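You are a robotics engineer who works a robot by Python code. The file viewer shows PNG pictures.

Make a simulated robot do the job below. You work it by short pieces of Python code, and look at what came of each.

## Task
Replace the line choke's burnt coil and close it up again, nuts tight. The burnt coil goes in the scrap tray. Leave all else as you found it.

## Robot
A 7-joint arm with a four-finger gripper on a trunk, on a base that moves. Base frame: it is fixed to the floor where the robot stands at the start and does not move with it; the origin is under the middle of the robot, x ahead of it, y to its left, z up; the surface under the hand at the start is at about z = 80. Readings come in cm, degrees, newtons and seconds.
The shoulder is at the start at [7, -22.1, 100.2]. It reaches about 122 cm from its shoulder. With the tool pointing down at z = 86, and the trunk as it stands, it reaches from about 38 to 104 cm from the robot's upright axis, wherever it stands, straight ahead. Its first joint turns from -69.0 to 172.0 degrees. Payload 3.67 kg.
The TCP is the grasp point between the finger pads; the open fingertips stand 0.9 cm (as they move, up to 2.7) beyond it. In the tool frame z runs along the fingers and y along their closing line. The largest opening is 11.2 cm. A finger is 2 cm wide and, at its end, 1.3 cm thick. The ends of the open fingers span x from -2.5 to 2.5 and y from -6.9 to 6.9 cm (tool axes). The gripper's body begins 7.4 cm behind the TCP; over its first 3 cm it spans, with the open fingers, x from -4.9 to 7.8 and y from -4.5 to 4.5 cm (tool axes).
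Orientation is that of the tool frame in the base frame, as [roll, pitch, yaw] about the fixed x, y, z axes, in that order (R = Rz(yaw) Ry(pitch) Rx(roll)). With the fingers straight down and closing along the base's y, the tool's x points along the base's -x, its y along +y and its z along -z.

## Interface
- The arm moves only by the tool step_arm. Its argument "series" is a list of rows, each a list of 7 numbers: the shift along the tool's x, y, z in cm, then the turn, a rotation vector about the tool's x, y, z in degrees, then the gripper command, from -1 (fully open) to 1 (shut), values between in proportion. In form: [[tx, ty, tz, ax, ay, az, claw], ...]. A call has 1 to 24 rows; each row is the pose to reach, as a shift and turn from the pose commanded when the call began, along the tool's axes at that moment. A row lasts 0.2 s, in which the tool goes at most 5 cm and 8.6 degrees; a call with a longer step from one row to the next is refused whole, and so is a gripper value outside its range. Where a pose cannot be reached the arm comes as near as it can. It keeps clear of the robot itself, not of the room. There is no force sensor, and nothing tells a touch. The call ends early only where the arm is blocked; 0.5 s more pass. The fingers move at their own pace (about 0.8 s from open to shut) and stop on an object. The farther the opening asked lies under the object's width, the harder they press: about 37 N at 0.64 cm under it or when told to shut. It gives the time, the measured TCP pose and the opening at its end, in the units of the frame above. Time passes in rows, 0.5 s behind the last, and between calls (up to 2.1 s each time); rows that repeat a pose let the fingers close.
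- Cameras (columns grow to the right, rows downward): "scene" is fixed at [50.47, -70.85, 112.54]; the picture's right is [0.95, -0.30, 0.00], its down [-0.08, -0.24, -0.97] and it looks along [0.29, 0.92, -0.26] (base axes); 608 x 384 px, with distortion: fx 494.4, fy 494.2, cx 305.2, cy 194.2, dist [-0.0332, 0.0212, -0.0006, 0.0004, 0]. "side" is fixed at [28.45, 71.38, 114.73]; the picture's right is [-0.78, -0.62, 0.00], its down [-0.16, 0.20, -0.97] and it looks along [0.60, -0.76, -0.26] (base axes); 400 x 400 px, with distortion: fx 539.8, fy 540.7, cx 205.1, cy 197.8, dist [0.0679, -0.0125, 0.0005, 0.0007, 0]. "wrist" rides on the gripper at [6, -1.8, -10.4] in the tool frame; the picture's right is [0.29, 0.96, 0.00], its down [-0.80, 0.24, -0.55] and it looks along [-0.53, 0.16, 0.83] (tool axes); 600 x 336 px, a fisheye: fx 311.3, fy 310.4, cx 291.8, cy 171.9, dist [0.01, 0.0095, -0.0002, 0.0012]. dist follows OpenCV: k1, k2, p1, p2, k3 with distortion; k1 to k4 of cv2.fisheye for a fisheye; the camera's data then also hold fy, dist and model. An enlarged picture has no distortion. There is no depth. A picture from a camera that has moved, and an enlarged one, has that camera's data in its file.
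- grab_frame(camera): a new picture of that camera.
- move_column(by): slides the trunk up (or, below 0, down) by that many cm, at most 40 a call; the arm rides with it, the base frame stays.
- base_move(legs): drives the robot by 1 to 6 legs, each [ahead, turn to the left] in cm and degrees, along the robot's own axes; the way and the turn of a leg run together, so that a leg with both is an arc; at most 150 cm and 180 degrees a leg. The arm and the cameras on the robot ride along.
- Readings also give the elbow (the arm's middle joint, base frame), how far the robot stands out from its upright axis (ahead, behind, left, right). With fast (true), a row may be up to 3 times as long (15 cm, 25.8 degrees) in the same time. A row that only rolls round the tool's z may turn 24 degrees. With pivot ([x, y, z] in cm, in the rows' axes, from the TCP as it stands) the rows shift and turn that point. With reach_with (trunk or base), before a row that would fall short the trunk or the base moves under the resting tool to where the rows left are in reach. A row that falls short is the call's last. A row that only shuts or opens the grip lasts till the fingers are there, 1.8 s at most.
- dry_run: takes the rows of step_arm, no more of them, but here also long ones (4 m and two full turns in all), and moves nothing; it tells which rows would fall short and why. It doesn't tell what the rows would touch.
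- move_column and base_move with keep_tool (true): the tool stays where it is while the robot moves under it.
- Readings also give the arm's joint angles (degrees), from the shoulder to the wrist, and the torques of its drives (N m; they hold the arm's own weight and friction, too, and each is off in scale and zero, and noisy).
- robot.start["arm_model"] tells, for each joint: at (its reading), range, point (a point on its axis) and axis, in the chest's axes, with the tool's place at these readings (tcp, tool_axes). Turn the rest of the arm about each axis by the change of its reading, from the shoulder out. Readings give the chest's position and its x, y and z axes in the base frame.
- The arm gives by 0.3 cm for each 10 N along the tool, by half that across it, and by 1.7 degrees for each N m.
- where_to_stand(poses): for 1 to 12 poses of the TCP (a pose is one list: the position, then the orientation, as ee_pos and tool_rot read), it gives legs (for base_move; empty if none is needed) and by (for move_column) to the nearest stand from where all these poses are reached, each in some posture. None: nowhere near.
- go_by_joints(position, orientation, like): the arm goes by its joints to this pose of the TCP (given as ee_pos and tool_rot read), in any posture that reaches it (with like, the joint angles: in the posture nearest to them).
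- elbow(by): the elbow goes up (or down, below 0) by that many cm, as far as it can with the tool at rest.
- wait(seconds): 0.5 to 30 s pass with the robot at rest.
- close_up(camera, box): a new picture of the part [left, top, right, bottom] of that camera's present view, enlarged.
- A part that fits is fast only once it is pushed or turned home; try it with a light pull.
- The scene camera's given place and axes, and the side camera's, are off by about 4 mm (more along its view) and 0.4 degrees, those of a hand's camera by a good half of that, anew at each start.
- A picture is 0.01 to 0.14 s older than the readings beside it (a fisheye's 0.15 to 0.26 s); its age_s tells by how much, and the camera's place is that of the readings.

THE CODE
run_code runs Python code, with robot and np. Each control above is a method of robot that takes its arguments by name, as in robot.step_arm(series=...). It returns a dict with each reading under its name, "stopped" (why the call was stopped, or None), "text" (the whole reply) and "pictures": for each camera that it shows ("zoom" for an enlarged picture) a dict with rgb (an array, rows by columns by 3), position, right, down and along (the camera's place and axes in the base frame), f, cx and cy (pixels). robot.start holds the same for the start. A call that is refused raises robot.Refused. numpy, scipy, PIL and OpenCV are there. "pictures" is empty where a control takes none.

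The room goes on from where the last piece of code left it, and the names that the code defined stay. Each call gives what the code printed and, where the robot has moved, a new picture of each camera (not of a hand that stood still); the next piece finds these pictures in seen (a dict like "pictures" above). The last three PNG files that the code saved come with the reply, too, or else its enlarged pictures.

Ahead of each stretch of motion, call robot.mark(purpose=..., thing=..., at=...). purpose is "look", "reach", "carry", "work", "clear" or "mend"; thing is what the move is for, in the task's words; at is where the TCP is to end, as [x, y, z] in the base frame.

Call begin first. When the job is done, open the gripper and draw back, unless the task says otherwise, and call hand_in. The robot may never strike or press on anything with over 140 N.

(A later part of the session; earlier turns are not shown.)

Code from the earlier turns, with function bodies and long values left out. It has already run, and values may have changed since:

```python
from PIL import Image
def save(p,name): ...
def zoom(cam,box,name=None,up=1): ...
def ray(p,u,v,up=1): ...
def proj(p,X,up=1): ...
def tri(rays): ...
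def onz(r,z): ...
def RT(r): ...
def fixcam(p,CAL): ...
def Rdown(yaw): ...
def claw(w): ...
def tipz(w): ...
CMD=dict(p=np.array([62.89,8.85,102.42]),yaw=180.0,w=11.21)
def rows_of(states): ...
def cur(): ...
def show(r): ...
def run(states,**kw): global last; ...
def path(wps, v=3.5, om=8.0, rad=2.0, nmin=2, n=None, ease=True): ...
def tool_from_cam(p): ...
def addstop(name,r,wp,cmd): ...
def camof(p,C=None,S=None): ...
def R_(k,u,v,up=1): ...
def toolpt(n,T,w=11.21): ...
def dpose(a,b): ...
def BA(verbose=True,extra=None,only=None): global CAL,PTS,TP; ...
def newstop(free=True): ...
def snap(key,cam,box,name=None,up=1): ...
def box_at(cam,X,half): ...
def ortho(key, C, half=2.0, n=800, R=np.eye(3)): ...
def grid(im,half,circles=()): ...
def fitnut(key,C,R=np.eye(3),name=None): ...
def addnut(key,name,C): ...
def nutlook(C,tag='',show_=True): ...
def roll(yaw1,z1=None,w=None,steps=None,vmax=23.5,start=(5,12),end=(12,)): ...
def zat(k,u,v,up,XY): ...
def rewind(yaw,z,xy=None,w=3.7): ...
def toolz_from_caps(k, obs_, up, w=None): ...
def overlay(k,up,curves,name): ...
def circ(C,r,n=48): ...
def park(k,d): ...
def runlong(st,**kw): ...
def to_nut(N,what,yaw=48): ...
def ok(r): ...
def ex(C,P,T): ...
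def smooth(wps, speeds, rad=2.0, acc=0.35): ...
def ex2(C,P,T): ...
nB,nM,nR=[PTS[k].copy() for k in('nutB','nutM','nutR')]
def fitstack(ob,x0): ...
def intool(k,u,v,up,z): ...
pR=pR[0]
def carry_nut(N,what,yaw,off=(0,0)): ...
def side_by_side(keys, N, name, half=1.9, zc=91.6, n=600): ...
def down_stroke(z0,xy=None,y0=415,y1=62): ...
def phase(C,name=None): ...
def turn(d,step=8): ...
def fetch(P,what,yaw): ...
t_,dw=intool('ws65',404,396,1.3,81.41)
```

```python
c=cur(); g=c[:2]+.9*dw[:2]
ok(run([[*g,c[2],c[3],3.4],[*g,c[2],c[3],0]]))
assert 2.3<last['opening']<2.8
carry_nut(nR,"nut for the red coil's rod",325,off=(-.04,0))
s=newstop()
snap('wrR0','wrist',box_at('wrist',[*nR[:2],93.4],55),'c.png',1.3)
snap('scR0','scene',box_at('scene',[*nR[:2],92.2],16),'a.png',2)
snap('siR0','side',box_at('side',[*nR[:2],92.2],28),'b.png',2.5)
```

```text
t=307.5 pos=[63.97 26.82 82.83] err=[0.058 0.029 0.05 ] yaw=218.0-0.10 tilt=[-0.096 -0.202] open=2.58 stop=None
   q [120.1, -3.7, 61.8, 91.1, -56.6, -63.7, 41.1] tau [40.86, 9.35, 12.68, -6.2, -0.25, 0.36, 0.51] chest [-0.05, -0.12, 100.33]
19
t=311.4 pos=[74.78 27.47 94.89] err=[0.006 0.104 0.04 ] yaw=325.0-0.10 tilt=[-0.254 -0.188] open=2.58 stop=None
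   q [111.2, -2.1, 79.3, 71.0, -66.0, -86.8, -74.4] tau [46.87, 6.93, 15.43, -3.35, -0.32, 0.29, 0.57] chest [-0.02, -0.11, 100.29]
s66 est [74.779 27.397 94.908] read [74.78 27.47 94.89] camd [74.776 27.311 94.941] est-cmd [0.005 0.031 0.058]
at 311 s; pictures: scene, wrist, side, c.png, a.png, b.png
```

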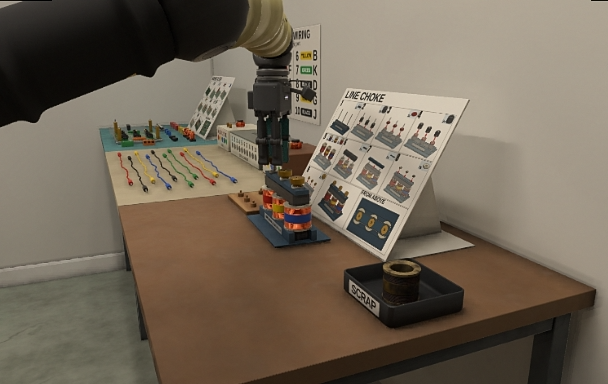

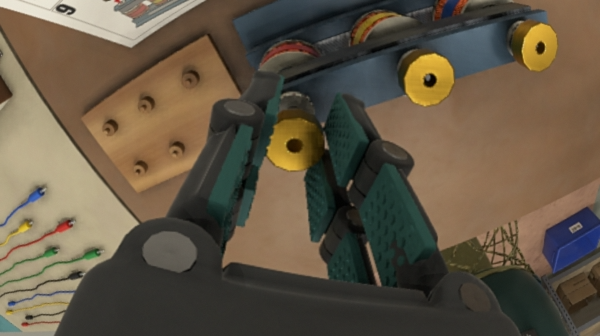

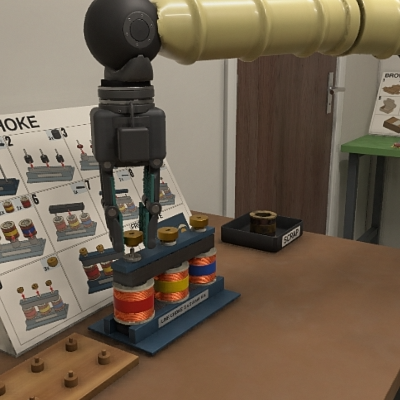

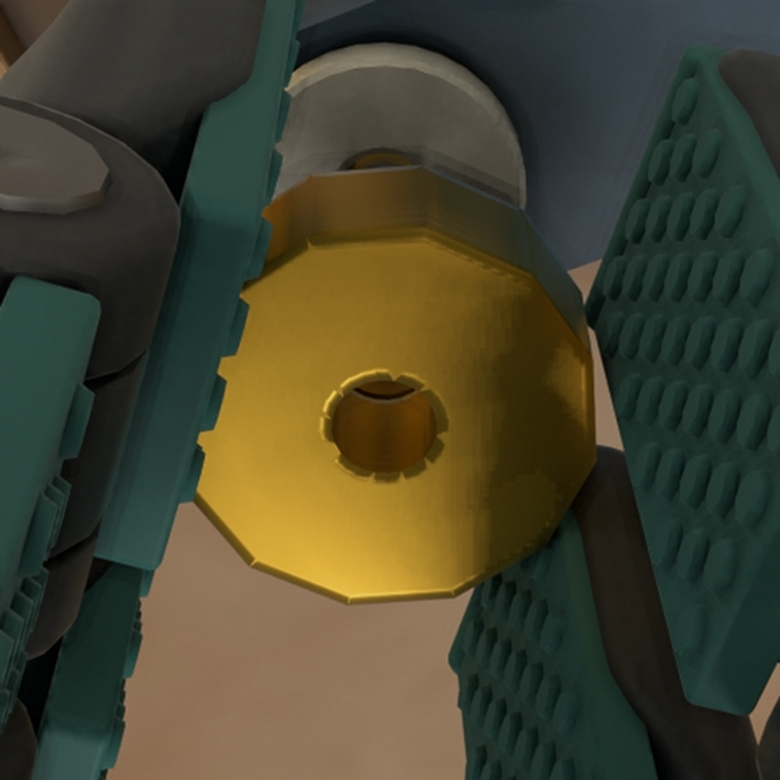

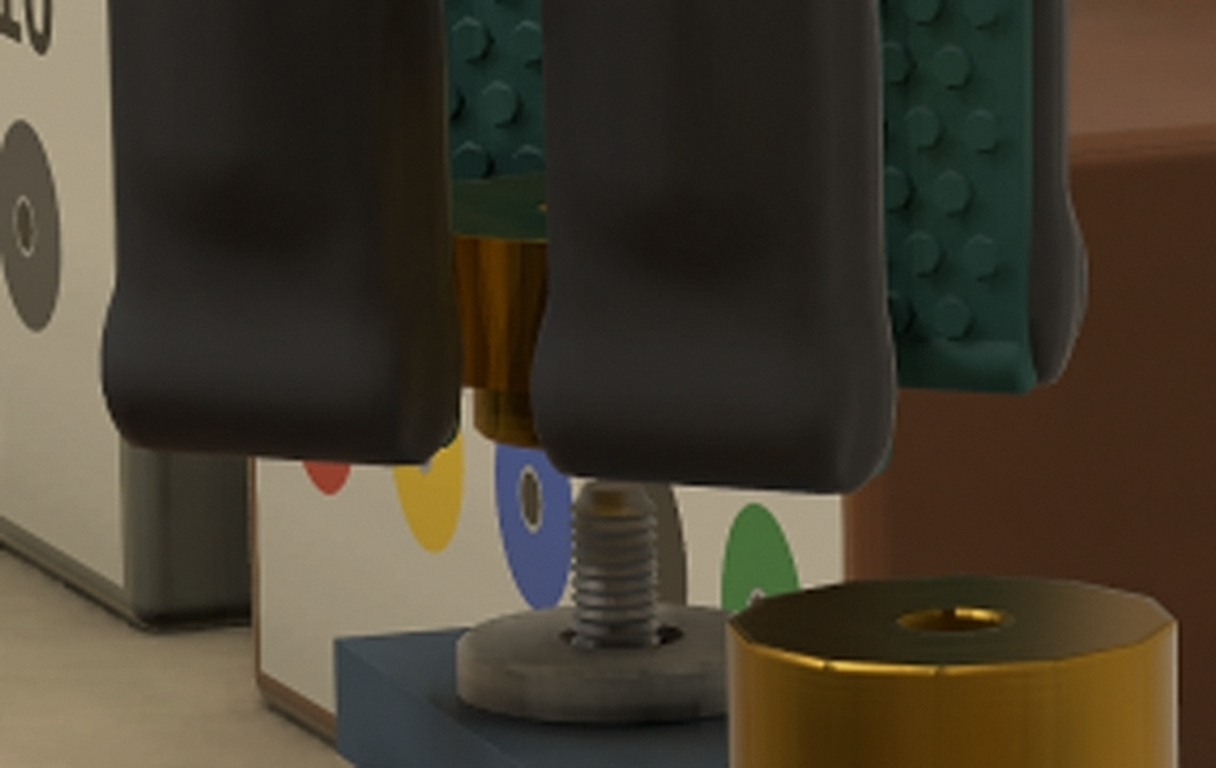

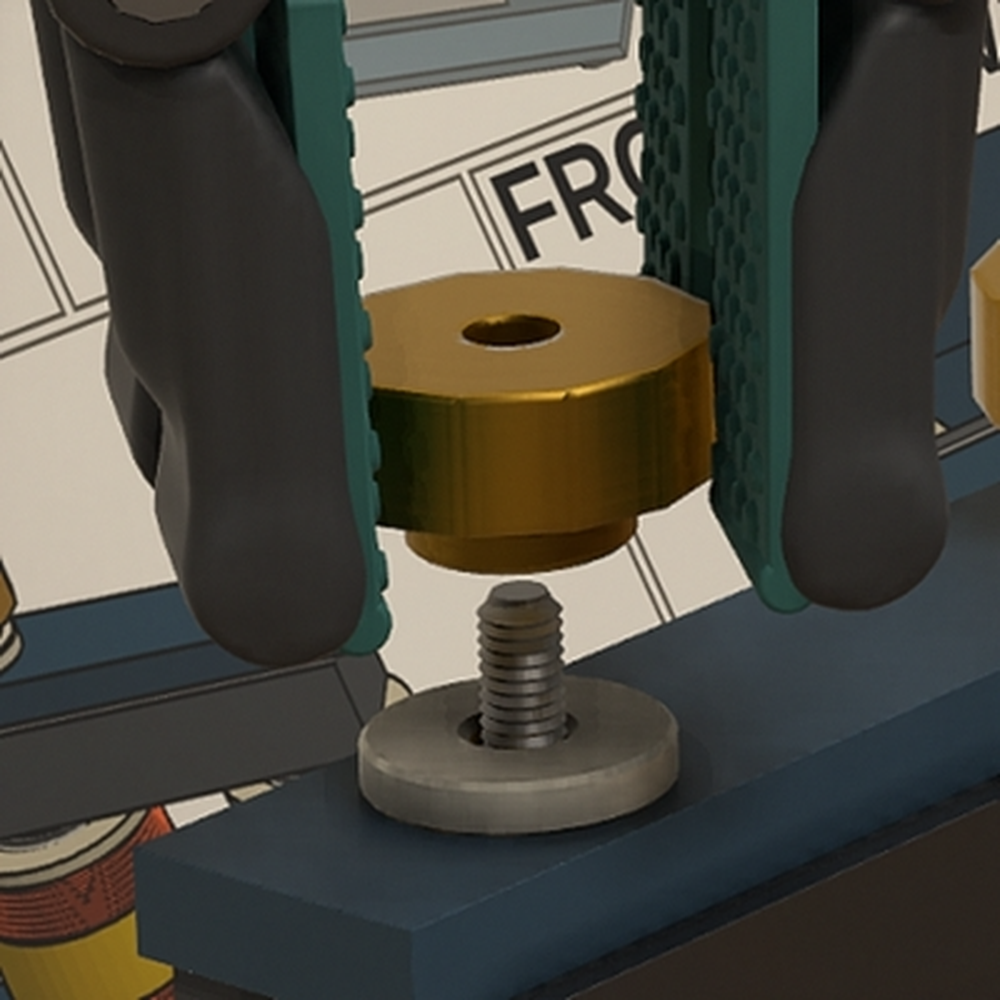

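```python
print('side hole',zat('siR0',511,330,2.5,nR))
print('side boss L,R',zat('siR0',406,536,2.5,nR),zat('siR0',637,524,2.5,nR))
print('side rod top',zat('siR0',518.5,592,2.5,nR),'rod low',zat('siR0',524,735,2.5,nR))
print('scene boss L',zat('scR0',474,410,2,nR),'hole L',zat('scR0',538,207,2,nR))
print('scene rod',zat('scR0',614,520,2,nR),zat('scR0',615,630,2,nR))
print('wrist',intool('wrR0',384,427,1.3,93.5))
```

```text
side hole (np.float64(93.51496607192772), np.float64(-0.009253718011059222))
side boss L,R (np.float64(92.05807326429222), np.float64(0.7582299021826815)) (np.float64(92.06697262429053), np.float64(-0.8247210378590751))
side rod top (np.float64(91.60650479199137), np.float64(0.003781595116926797)) rod low (np.float64(90.55249214415494), np.float64(0.0013023279043435792))
scene boss L (np.float64(92.14218676532718), np.float64(0.896446067560722)) hole L (np.float64(93.49867506602598), np.float64(0.4458183686670753))
scene rod (np.float64(91.38256488164119), np.float64(-0.015294653639025149)) (np.float64(90.63625134418761), np.float64(-0.007802831971636174))
wrist (array([-0.08 , -0.008,  1.408]), array([-0.067,  0.05 , -1.408]))
at 311 s; pictures: none, as the robot has not moved
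```

```python
c=cur(); g=c[:2]+[.10,-.052]
st=[[*(c[:2]+(g-c[:2])*u),z,325,0] for u,z in [(.8,94.78),(1,94.62),(1,94.38),(1,94.12),(1,93.9),(1,93.75),(1,93.75)]]
ok(run(st))
s=newstop(False)
snap('scR1','scene',box_at('scene',nR,16),'a.png',2)
snap('siR1','side',box_at('side',[*nR[:2],92.2],28),'b.png',2.5)
```

```text
t=313.1 pos=[74.94 27.33 93.84] err=[0.066 0.016 0.09 ] yaw=325.0+0.20 tilt=[-0.221  0.032] open=2.58 stop=None
   q [110.2, -1.9, 79.4, 71.3, -67.1, -86.4, -74.5] tau [44.53, 4.86, 15.12, -4.13, -0.39, 0.55, 0.68] chest [-0.04, -0.09, 100.44]
s67 est [74.921 27.344 93.882] read [74.94 27.33 93.84] camd [74.909 27.368 93.936] est-cmd [0.047 0.03  0.132]
at 313 s; pictures: scene, wrist, side, a.png, b.png
```

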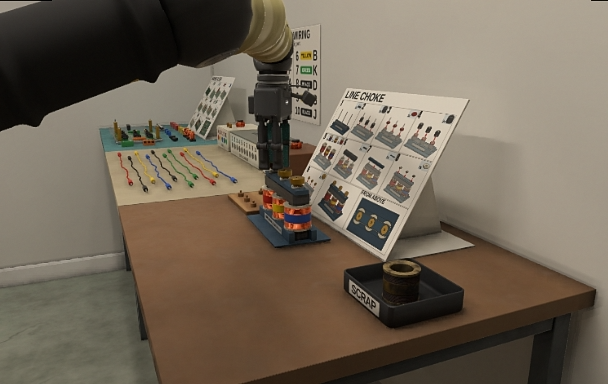

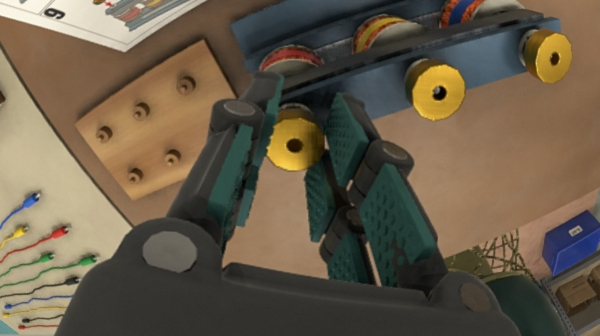

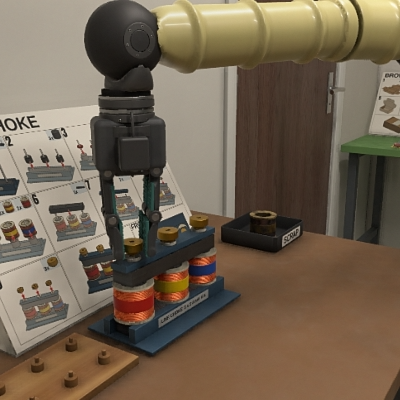

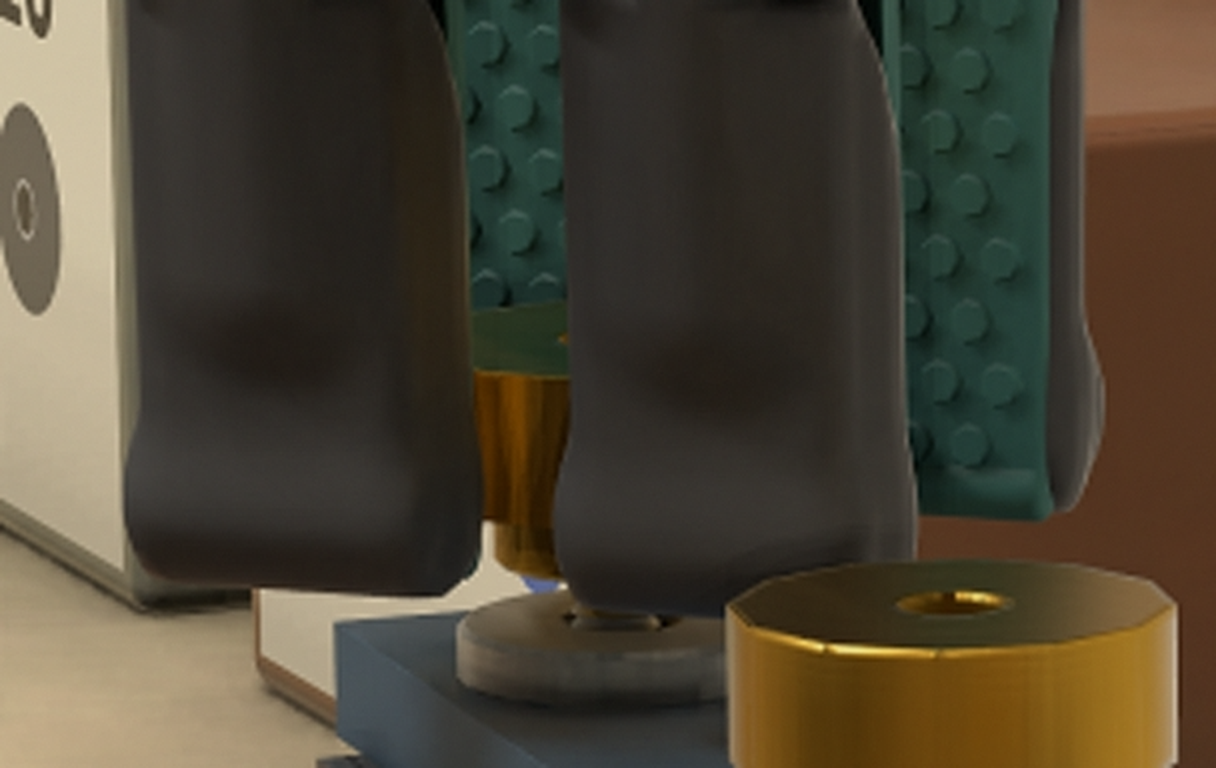

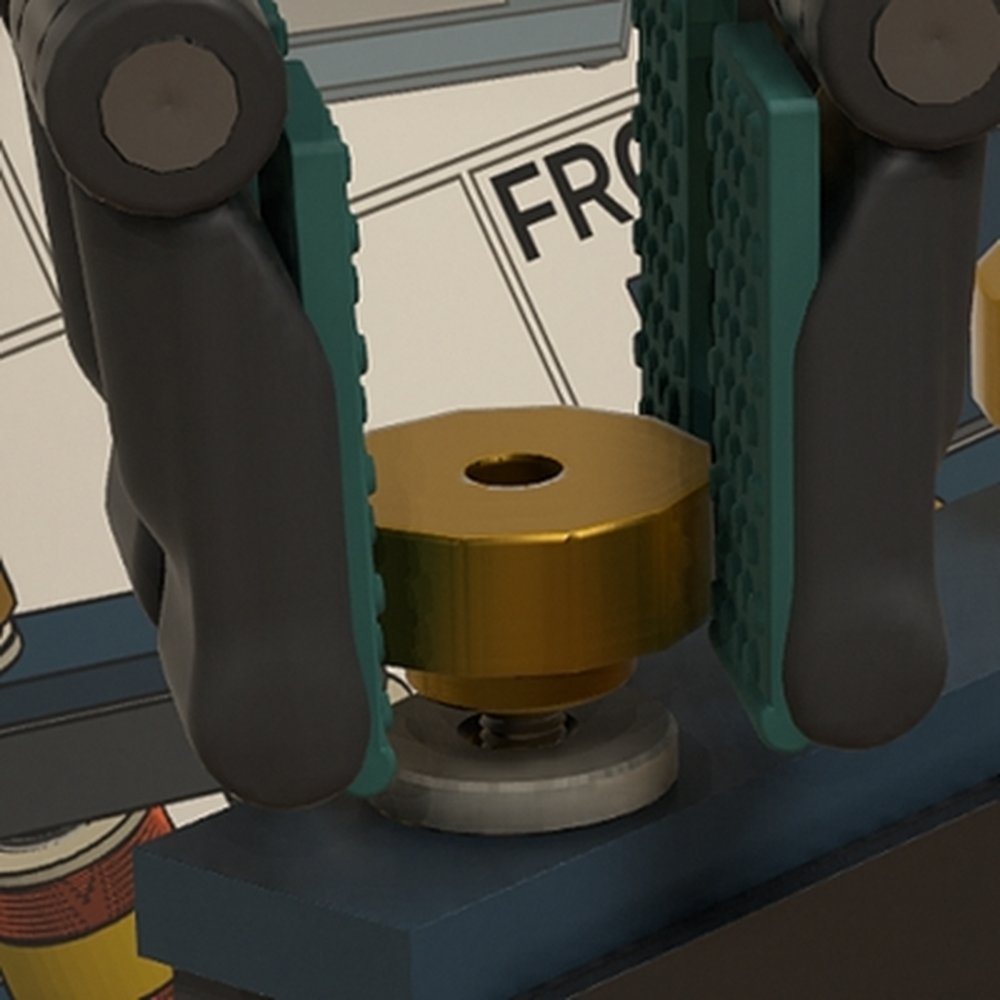

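```python
print('side hole',zat('siR1',514,470,2.5,nR),'scene boss L',zat('scR1',495,540,2,nR))
robot.mark(purpose='work',thing="nut on the red coil's rod",at=[74.81,27.37,93.8])
c=cur(); st=np.array(roll(62,z1=93.65,start=(5,12),end=(12,4)))
u=np.clip((325-st[:,3])/120,0,1)[:,None]; st[:,:2]=c[:2]+(np.array([74.80,27.37])-c[:2])*u
ok(run(st))
s=newstop(False)
snap('scR2','scene',box_at('scene',nR,16))
snap('siR2','side',box_at('side',[*nR[:2],92.2],28),'b.png',1.5)
side_by_side(['scR1','scR2','sc19'],nR,'a.png')
```

```text
side hole (np.float64(92.49898593567684), np.float64(0.004568025862308373)) scene boss L (np.float64(91.14877347477345), np.float64(0.7783551302903916))
t=316.1 pos=[74.96 27.35 93.87] err=[ 0.16 -0.02  0.22] yaw=62.0-0.40 tilt=[0.183 0.128] open=2.58 stop=None
   q [134.5, -15.7, 41.0, 71.5, -21.0, -65.3, 167.1] tau [35.41, 14.38, 4.92, -9.92, 0.09, -0.08, 0.31] chest [-0.12, -0.04, 100.17]
s68 est [74.929 27.364 93.838] read [74.96 27.35 93.87] camd [74.882 27.389 93.787] est-cmd [ 0.129 -0.006  0.188]
at 316 s; pictures: scene, wrist, side, b.png, a.png
```

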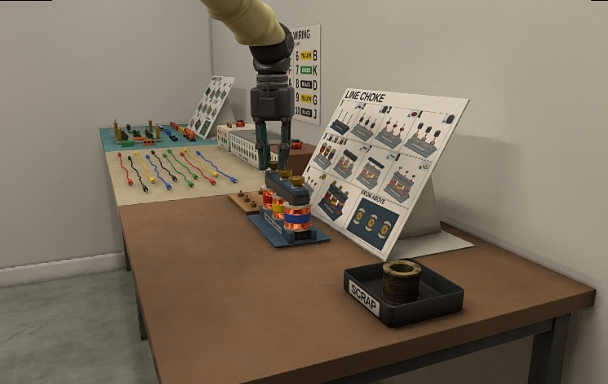

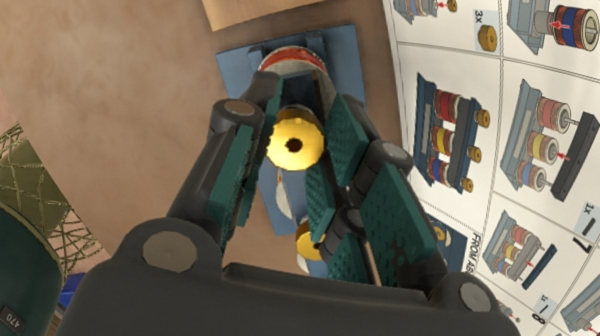

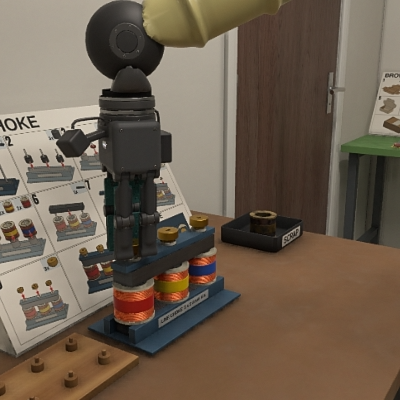

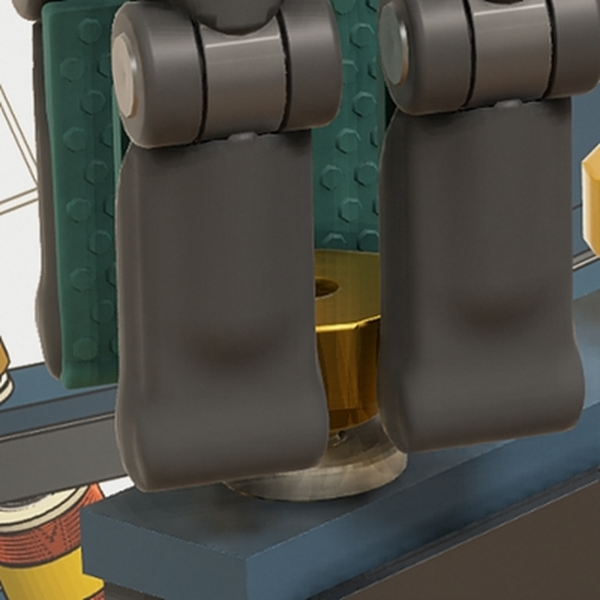

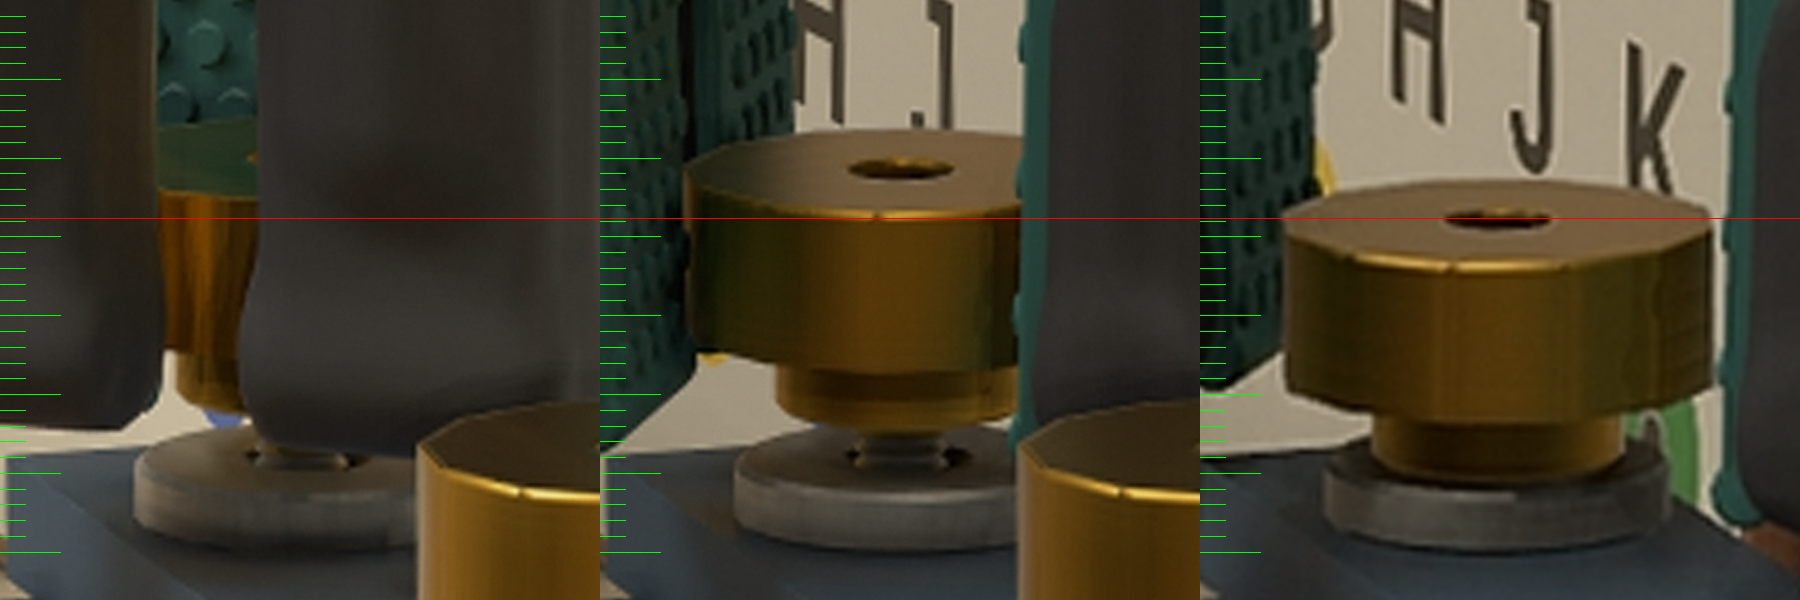

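```python
for z0 in (93.82,93.72,93.62):
    down_stroke(z0,xy=[74.81,27.38],y0=417,y1=62)
s=newstop(False)
snap('scR3','scene',box_at('scene',nR,16))
side_by_side(['scR2','scR3','sc19'],nR,'a.png')
print(last['joint torques'],last['opening'])
```

```text
t=320.9 pos=[74.9  27.34 93.85] err=[ 0.09 -0.04  0.03] yaw=417.0+0.10 tilt=[-0.138 -0.03 ] open=2.52 stop=None
   q [105.3, -1.4, 87.0, 71.4, -74.4, -91.8, -164.6] tau [48.41, 4.02, 17.7, -1.94, -0.15, 0.51, 0.61] chest [0.0, -0.02, 99.98]
t=324.7 pos=[74.91 27.34 93.65] err=[ 0.1   -0.04  -0.051] yaw=62.0-0.20 tilt=[-0.041  0.135] open=2.52 stop=None
   q [135.1, -16.7, 39.5, 71.5, -18.8, -65.0, 165.8] tau [40.16, 18.0, 5.25, -15.44, -0.21, 1.18, 0.51] chest [0.1, -0.04, 100.33]
t=329.5 pos=[74.91 27.34 93.69] err=[ 0.1  -0.04 -0.03] yaw=417.0+0.10 tilt=[-0.03   0.138] open=2.52 stop=None
   q [105.4, -1.3, 86.5, 71.5, -74.1, -91.2, -164.6] tau [45.57, 4.4, 17.28, -2.38, -0.34, 0.55, 0.64] chest [0.1, -0.03, 100.32]
t=333.5 pos=[74.85 27.31 93.61] err=[ 0.04  -0.07   0.009] yaw=62.0+0.00 tilt=[-0.041  0.135] open=2.52 stop=None
   q [134.8, -16.0, 40.4, 71.7, -20.0, -64.9, 166.4] tau [39.13, 17.21, 6.51, -12.43, 0.0, -0.22, 0.55] chest [-0.02, 0.01, 100.04]
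t=338.5 pos=[74.84 27.3  93.63] err=[ 0.03 -0.08  0.01] yaw=417.0-0.10 tilt=[-0.138 -0.029] open=2.55 stop=None
   q [105.3, -1.3, 86.6, 71.5, -74.3, -91.5, -164.4] tau [47.56, 2.86, 16.31, -1.74, 0.32, 0.26, 0.49] chest [-0.02, 0.0, 100.09]
t=342.4 pos=[74.87 27.32 93.47] err=[ 0.06  -0.06  -0.031] yaw=62.0-0.10 tilt=[0.135 0.041] open=2.55 stop=None
   q [134.6, -16.1, 40.5, 71.8, -20.5, -64.9, 166.7] tau [38.25, 16.03, 6.14, -13.4, 0.23, 0.54, 0.41] chest [0.0, -0.04, 100.19]
s69 est [74.882 27.309 93.527] read [74.87 27.32 93.47] camd [74.912 27.291 93.613] est-cmd [ 0.072 -0.071  0.026]
[38.25, 16.03, 6.14, -13.4, 0.23, 0.54, 0.41] 2.55
at 342 s; pictures: scene, wrist, side, a.png
```

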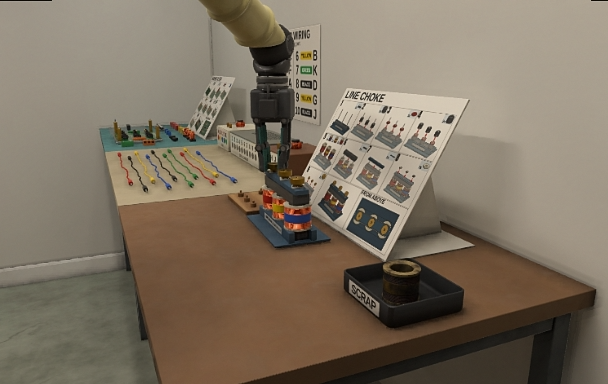

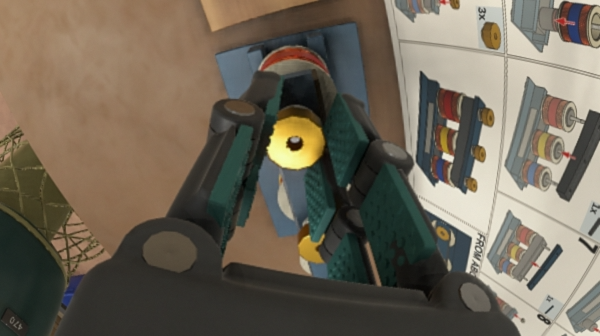

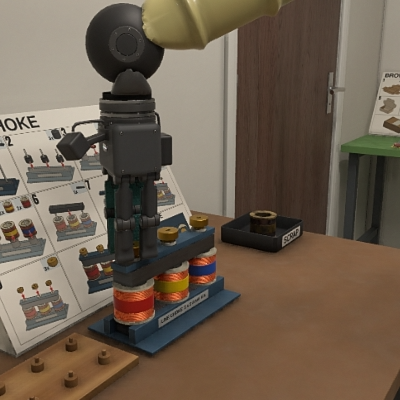

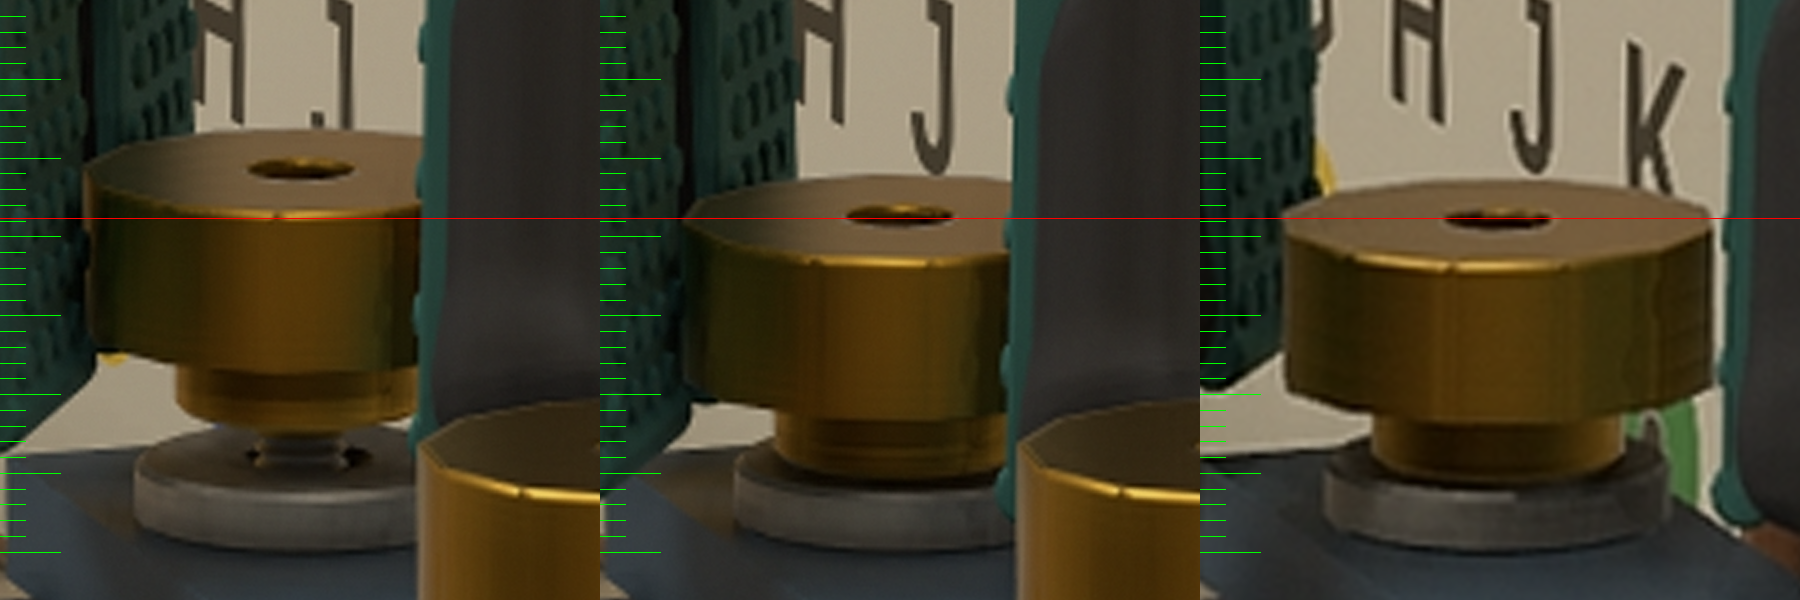

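```python
ok(rewind(262,93.53,xy=[74.81,27.38]))
c=cur(); ys=262-np.cumsum([10,20,22,20,16,12,10,8,8,7,7,6,6,6,6,5])
st=[[c[0],c[1],93.53-.04*(262-y)/169,y,0] for y in ys]; st.append(st[-1])
print(ys)
ok(run(st))
phase(nR,'b.png')
snap('scR4','scene',box_at('scene',nR,16))
side_by_side(['scR3','scR4','sc19'],nR,'a.png')
```

```text
t=346.5 pos=[74.72 27.36 93.38] err=[-0.09 -0.02 -0.15] yaw=262.0+0.10 tilt=[-0.113 -0.085] open=2.52 stop=None
   q [114.9, -3.1, 72.4, 71.6, -60.0, -81.5, -13.5] tau [47.8, 10.4, 15.57, -8.5, -0.36, 0.75, 0.72] chest [0.05, -0.04, 100.08]
[252 232 210 190 174 162 152 144 136 129 122 116 110 104  98  93]
t=350.1 pos=[74.73 27.38 93.35] err=[-0.08  0.   -0.14] yaw=93.0+0.90 tilt=[-0.206  0.086] open=2.57 stop=None
   q [131.3, -12.8, 46.3, 71.6, -28.6, -67.1, 139.4] tau [41.96, 16.11, 6.16, -13.56, -0.16, 0.43, 1.21] chest [0.03, 0.05, 100.2]
s70 est [74.785 27.396 93.398] read [74.73 27.38 93.35] camd [74.887 27.417 93.475] est-cmd [-0.025  0.016 -0.092]
   nut phase 9.7 (to tool 6.7) q 0.73 tau7 1.21
at 350 s; pictures: scene, wrist, side, b.png, a.png
```

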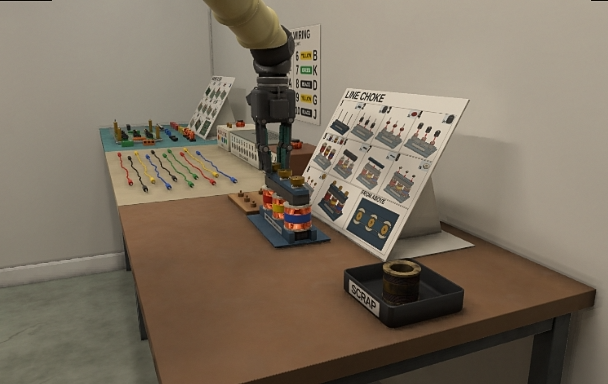

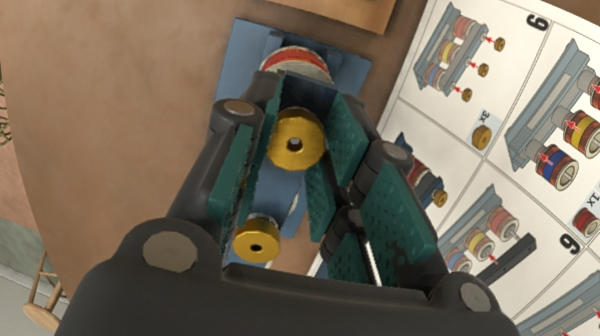

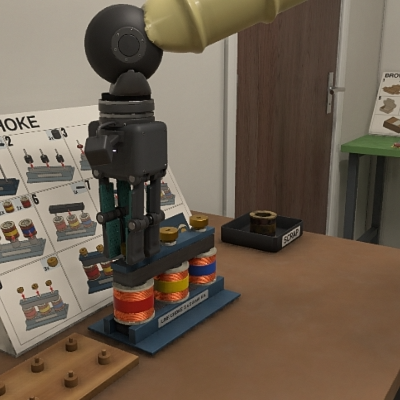

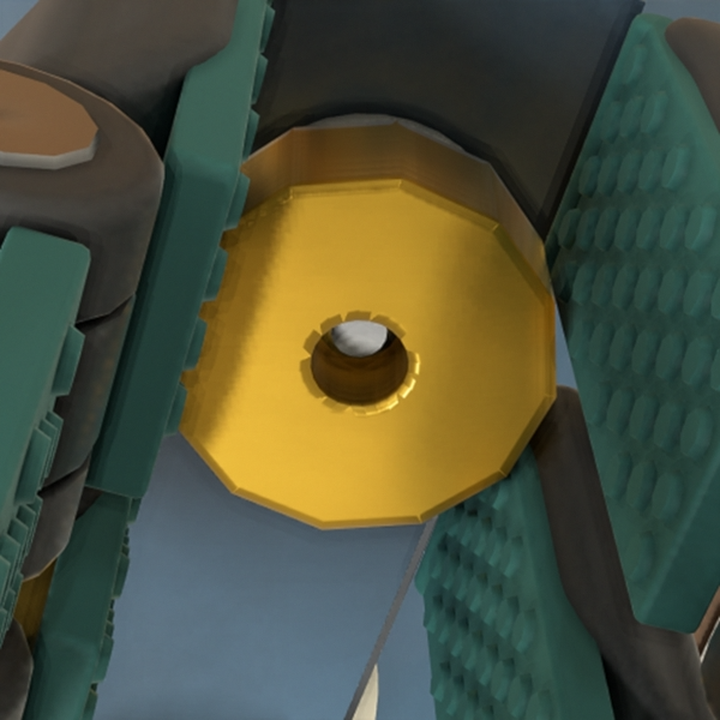

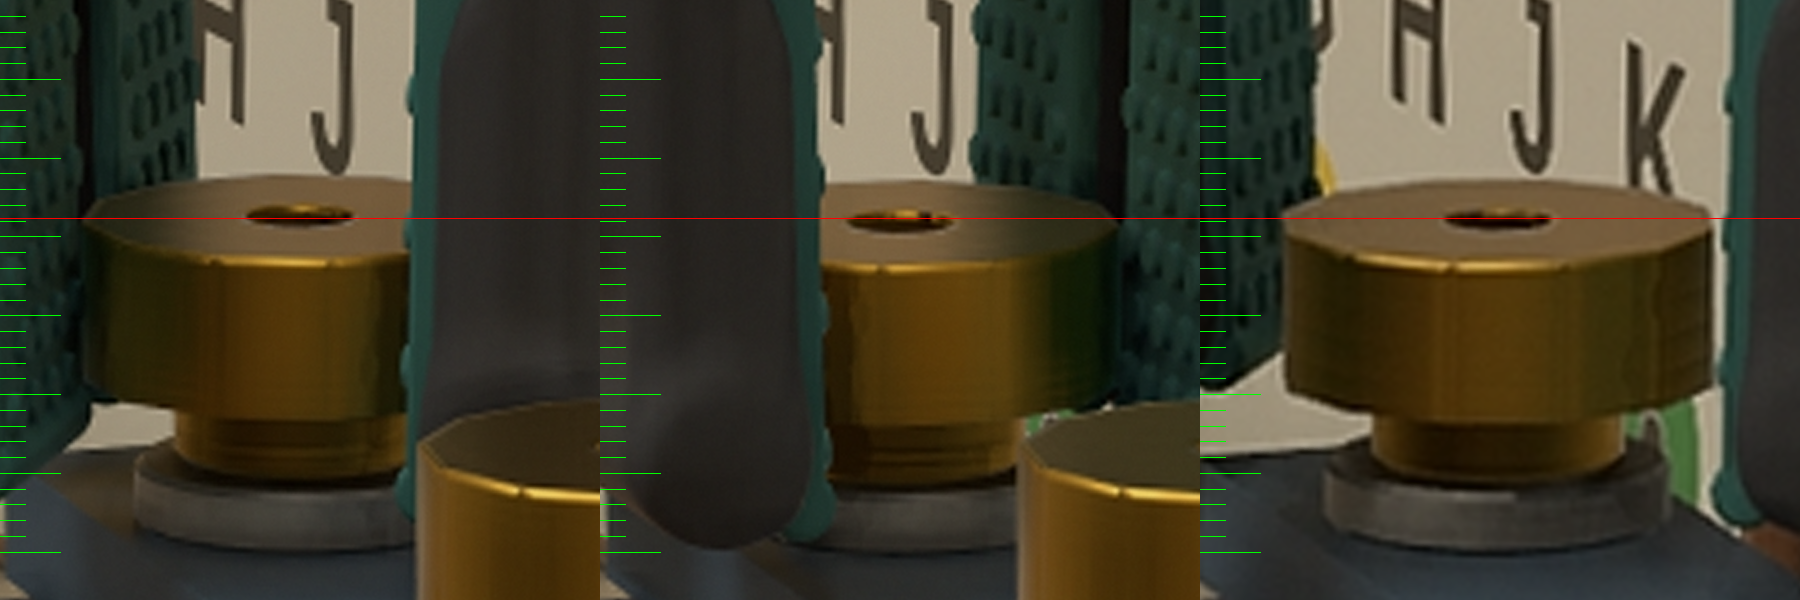

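```python
c=cur()
robot.mark(purpose='clear',thing='line choke',at=[62.0,20.0,104.0])
st=[[*c[:4],3.9]]; CMD['w']=3.9
st+=list(smooth([[c[0],c[1],99.0,c[3]+6,4.6],[62,20,104,135,11.2]],[2.0,2.6],rad=[2.5],acc=.7))
print(len(st)); print(np.array(st)[:7])
ok(run(st))
s=newstop()
snap('scF','scene',box_at('scene',[75.2,20.4,87],72),'a.png',2)
snap('siF','side',box_at('side',[75.2,20.4,86],95),'b.png',2.5)
snap('scF2','scene',box_at('scene',nM,30))
snap('scFt','scene',[325,230,485,331],'c.png',1.5)
```

```text
13
[[ 74.81   27.38   93.49   93.      3.9  ]
 [ 74.81   27.38   93.834  93.375   3.944]
 [ 74.81   27.38   94.828  94.457   4.07 ]
 [ 74.81   27.38   96.47   96.245   4.279]
 [ 74.284  27.077  98.585  99.802   4.792]
 [ 72.488  26.043  99.906 105.524   5.796]
 [ 70.433  24.858 100.709 111.302   6.855]]
t=354.1 pos=[ 62.    20.06 104.04] err=[0.   0.06 0.04] yaw=135.0-0.10 tilt=[-0.141  0.   ] open=11.01 stop=None
   q [141.2, 2.4, 59.0, 93.3, -35.9, -70.2, 110.8] tau [33.2, 11.95, 9.36, -11.19, -0.21, 0.31, 0.47] chest [0.01, 0.04, 100.19]
s71 est [ 62.027  20.025 103.99 ] read [ 62.    20.06 104.04] camd [ 62.07   19.986 103.912] est-cmd [ 0.027  0.025 -0.01 ]
at 354 s; pictures: scene, wrist, side, a.png, b.png, c.png
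```

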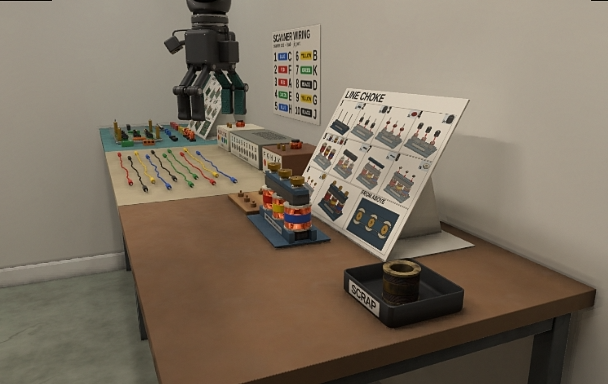

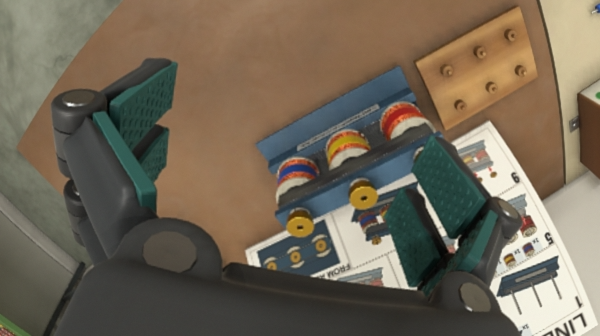

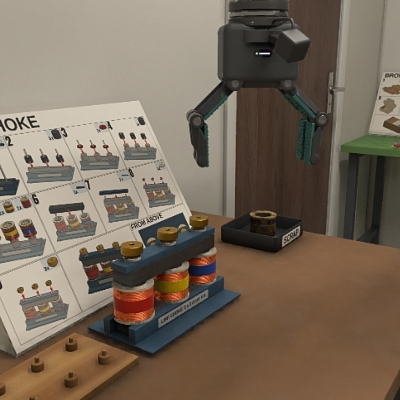

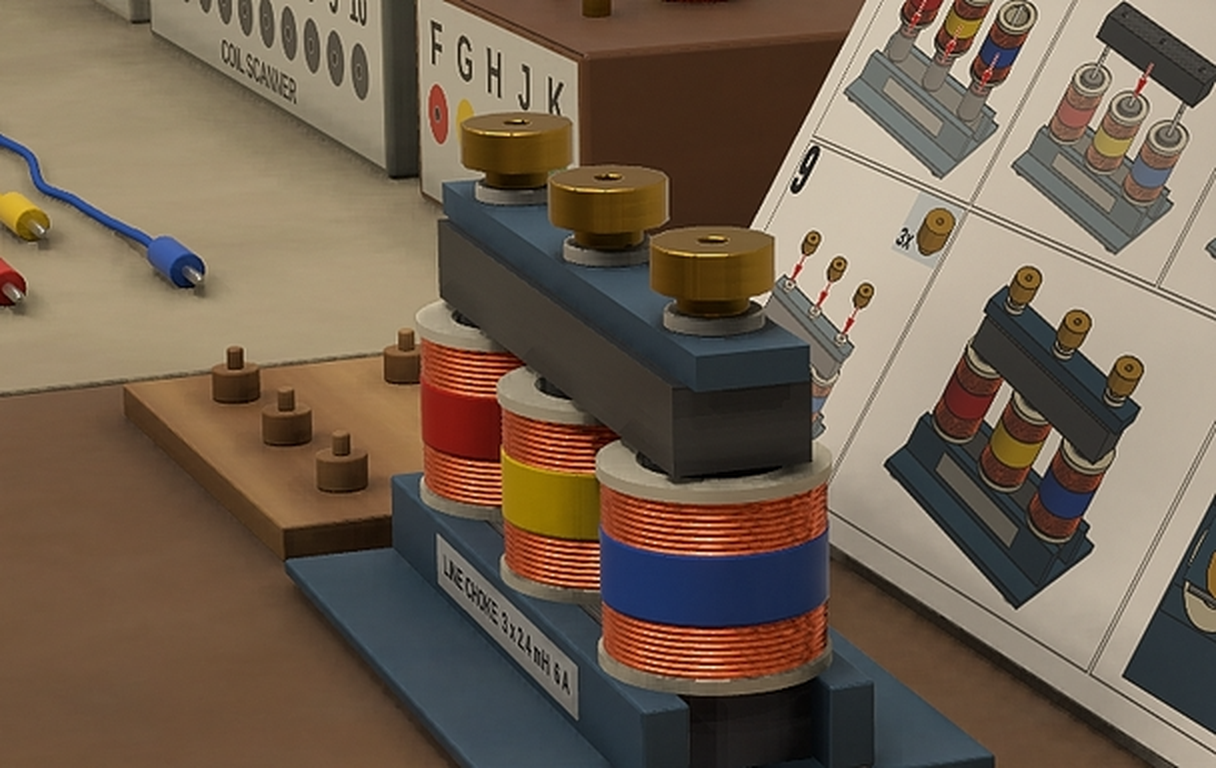

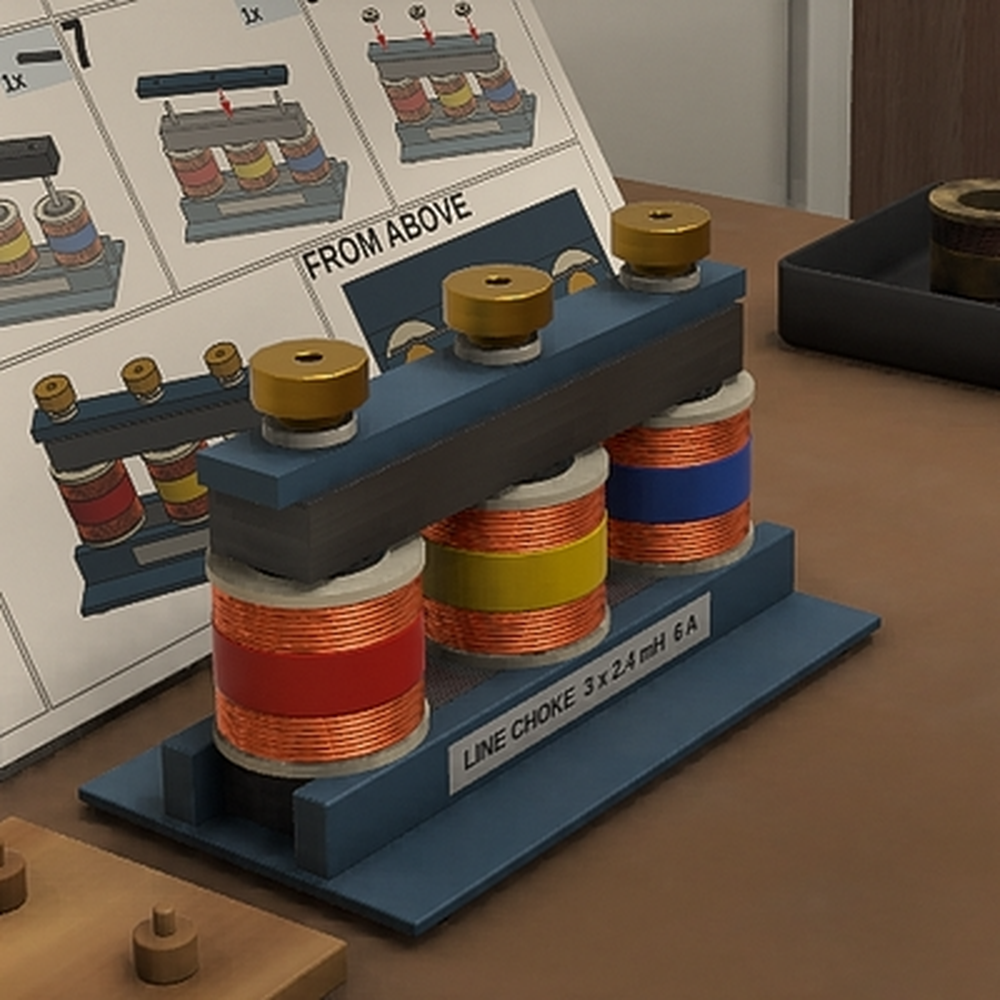

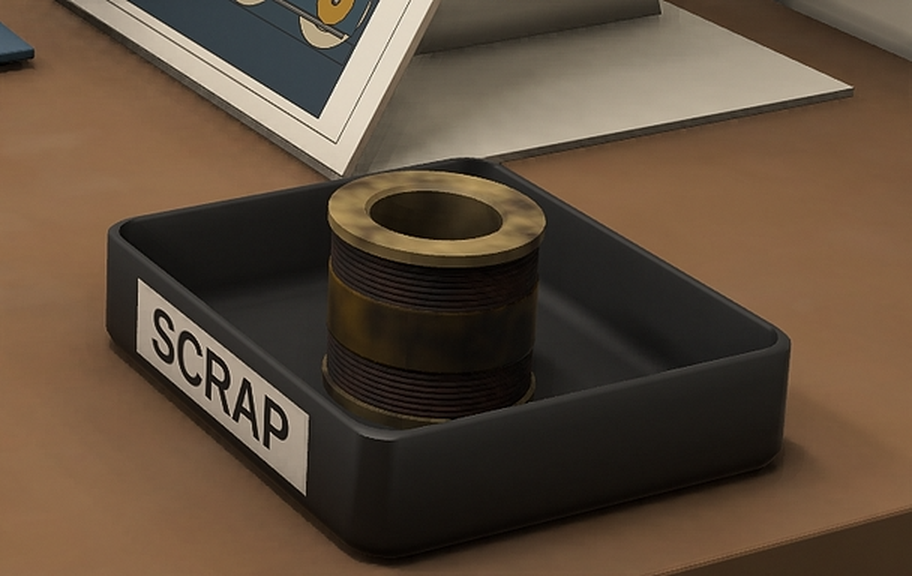

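```python
ims=[]
for nm,N in (('B',nB),('M',nM),('R',nR)):
    snap('scE'+nm,'scene',box_at('scene',N,16))
    side_by_side([{'B':'sc2','M':'sc13','R':'sc19'}[nm],'scE'+nm],N,'t_.png',n=450)
    ims.append(np.array(Image.open('t_.png')))
Image.fromarray(np.vstack(ims)).save('a.png')
a=robot.start['pictures']; 
sc=robot.grab_frame(camera='scene')['pictures']['scene']['rgb']; si=robot.grab_frame(camera='side')['pictures']['side']['rgb']
Image.fromarray(np.vstack([a['scene']['rgb'],sc]).astype(np.uint8)).resize((1064,1344)).save('b.png')
Image.fromarray(np.hstack([a['side']['rgb'],si]).astype(np.uint8)).resize((1400,700)).save('c.png')
```

```text
at 354 s; pictures: a.png, b.png, c.png
```

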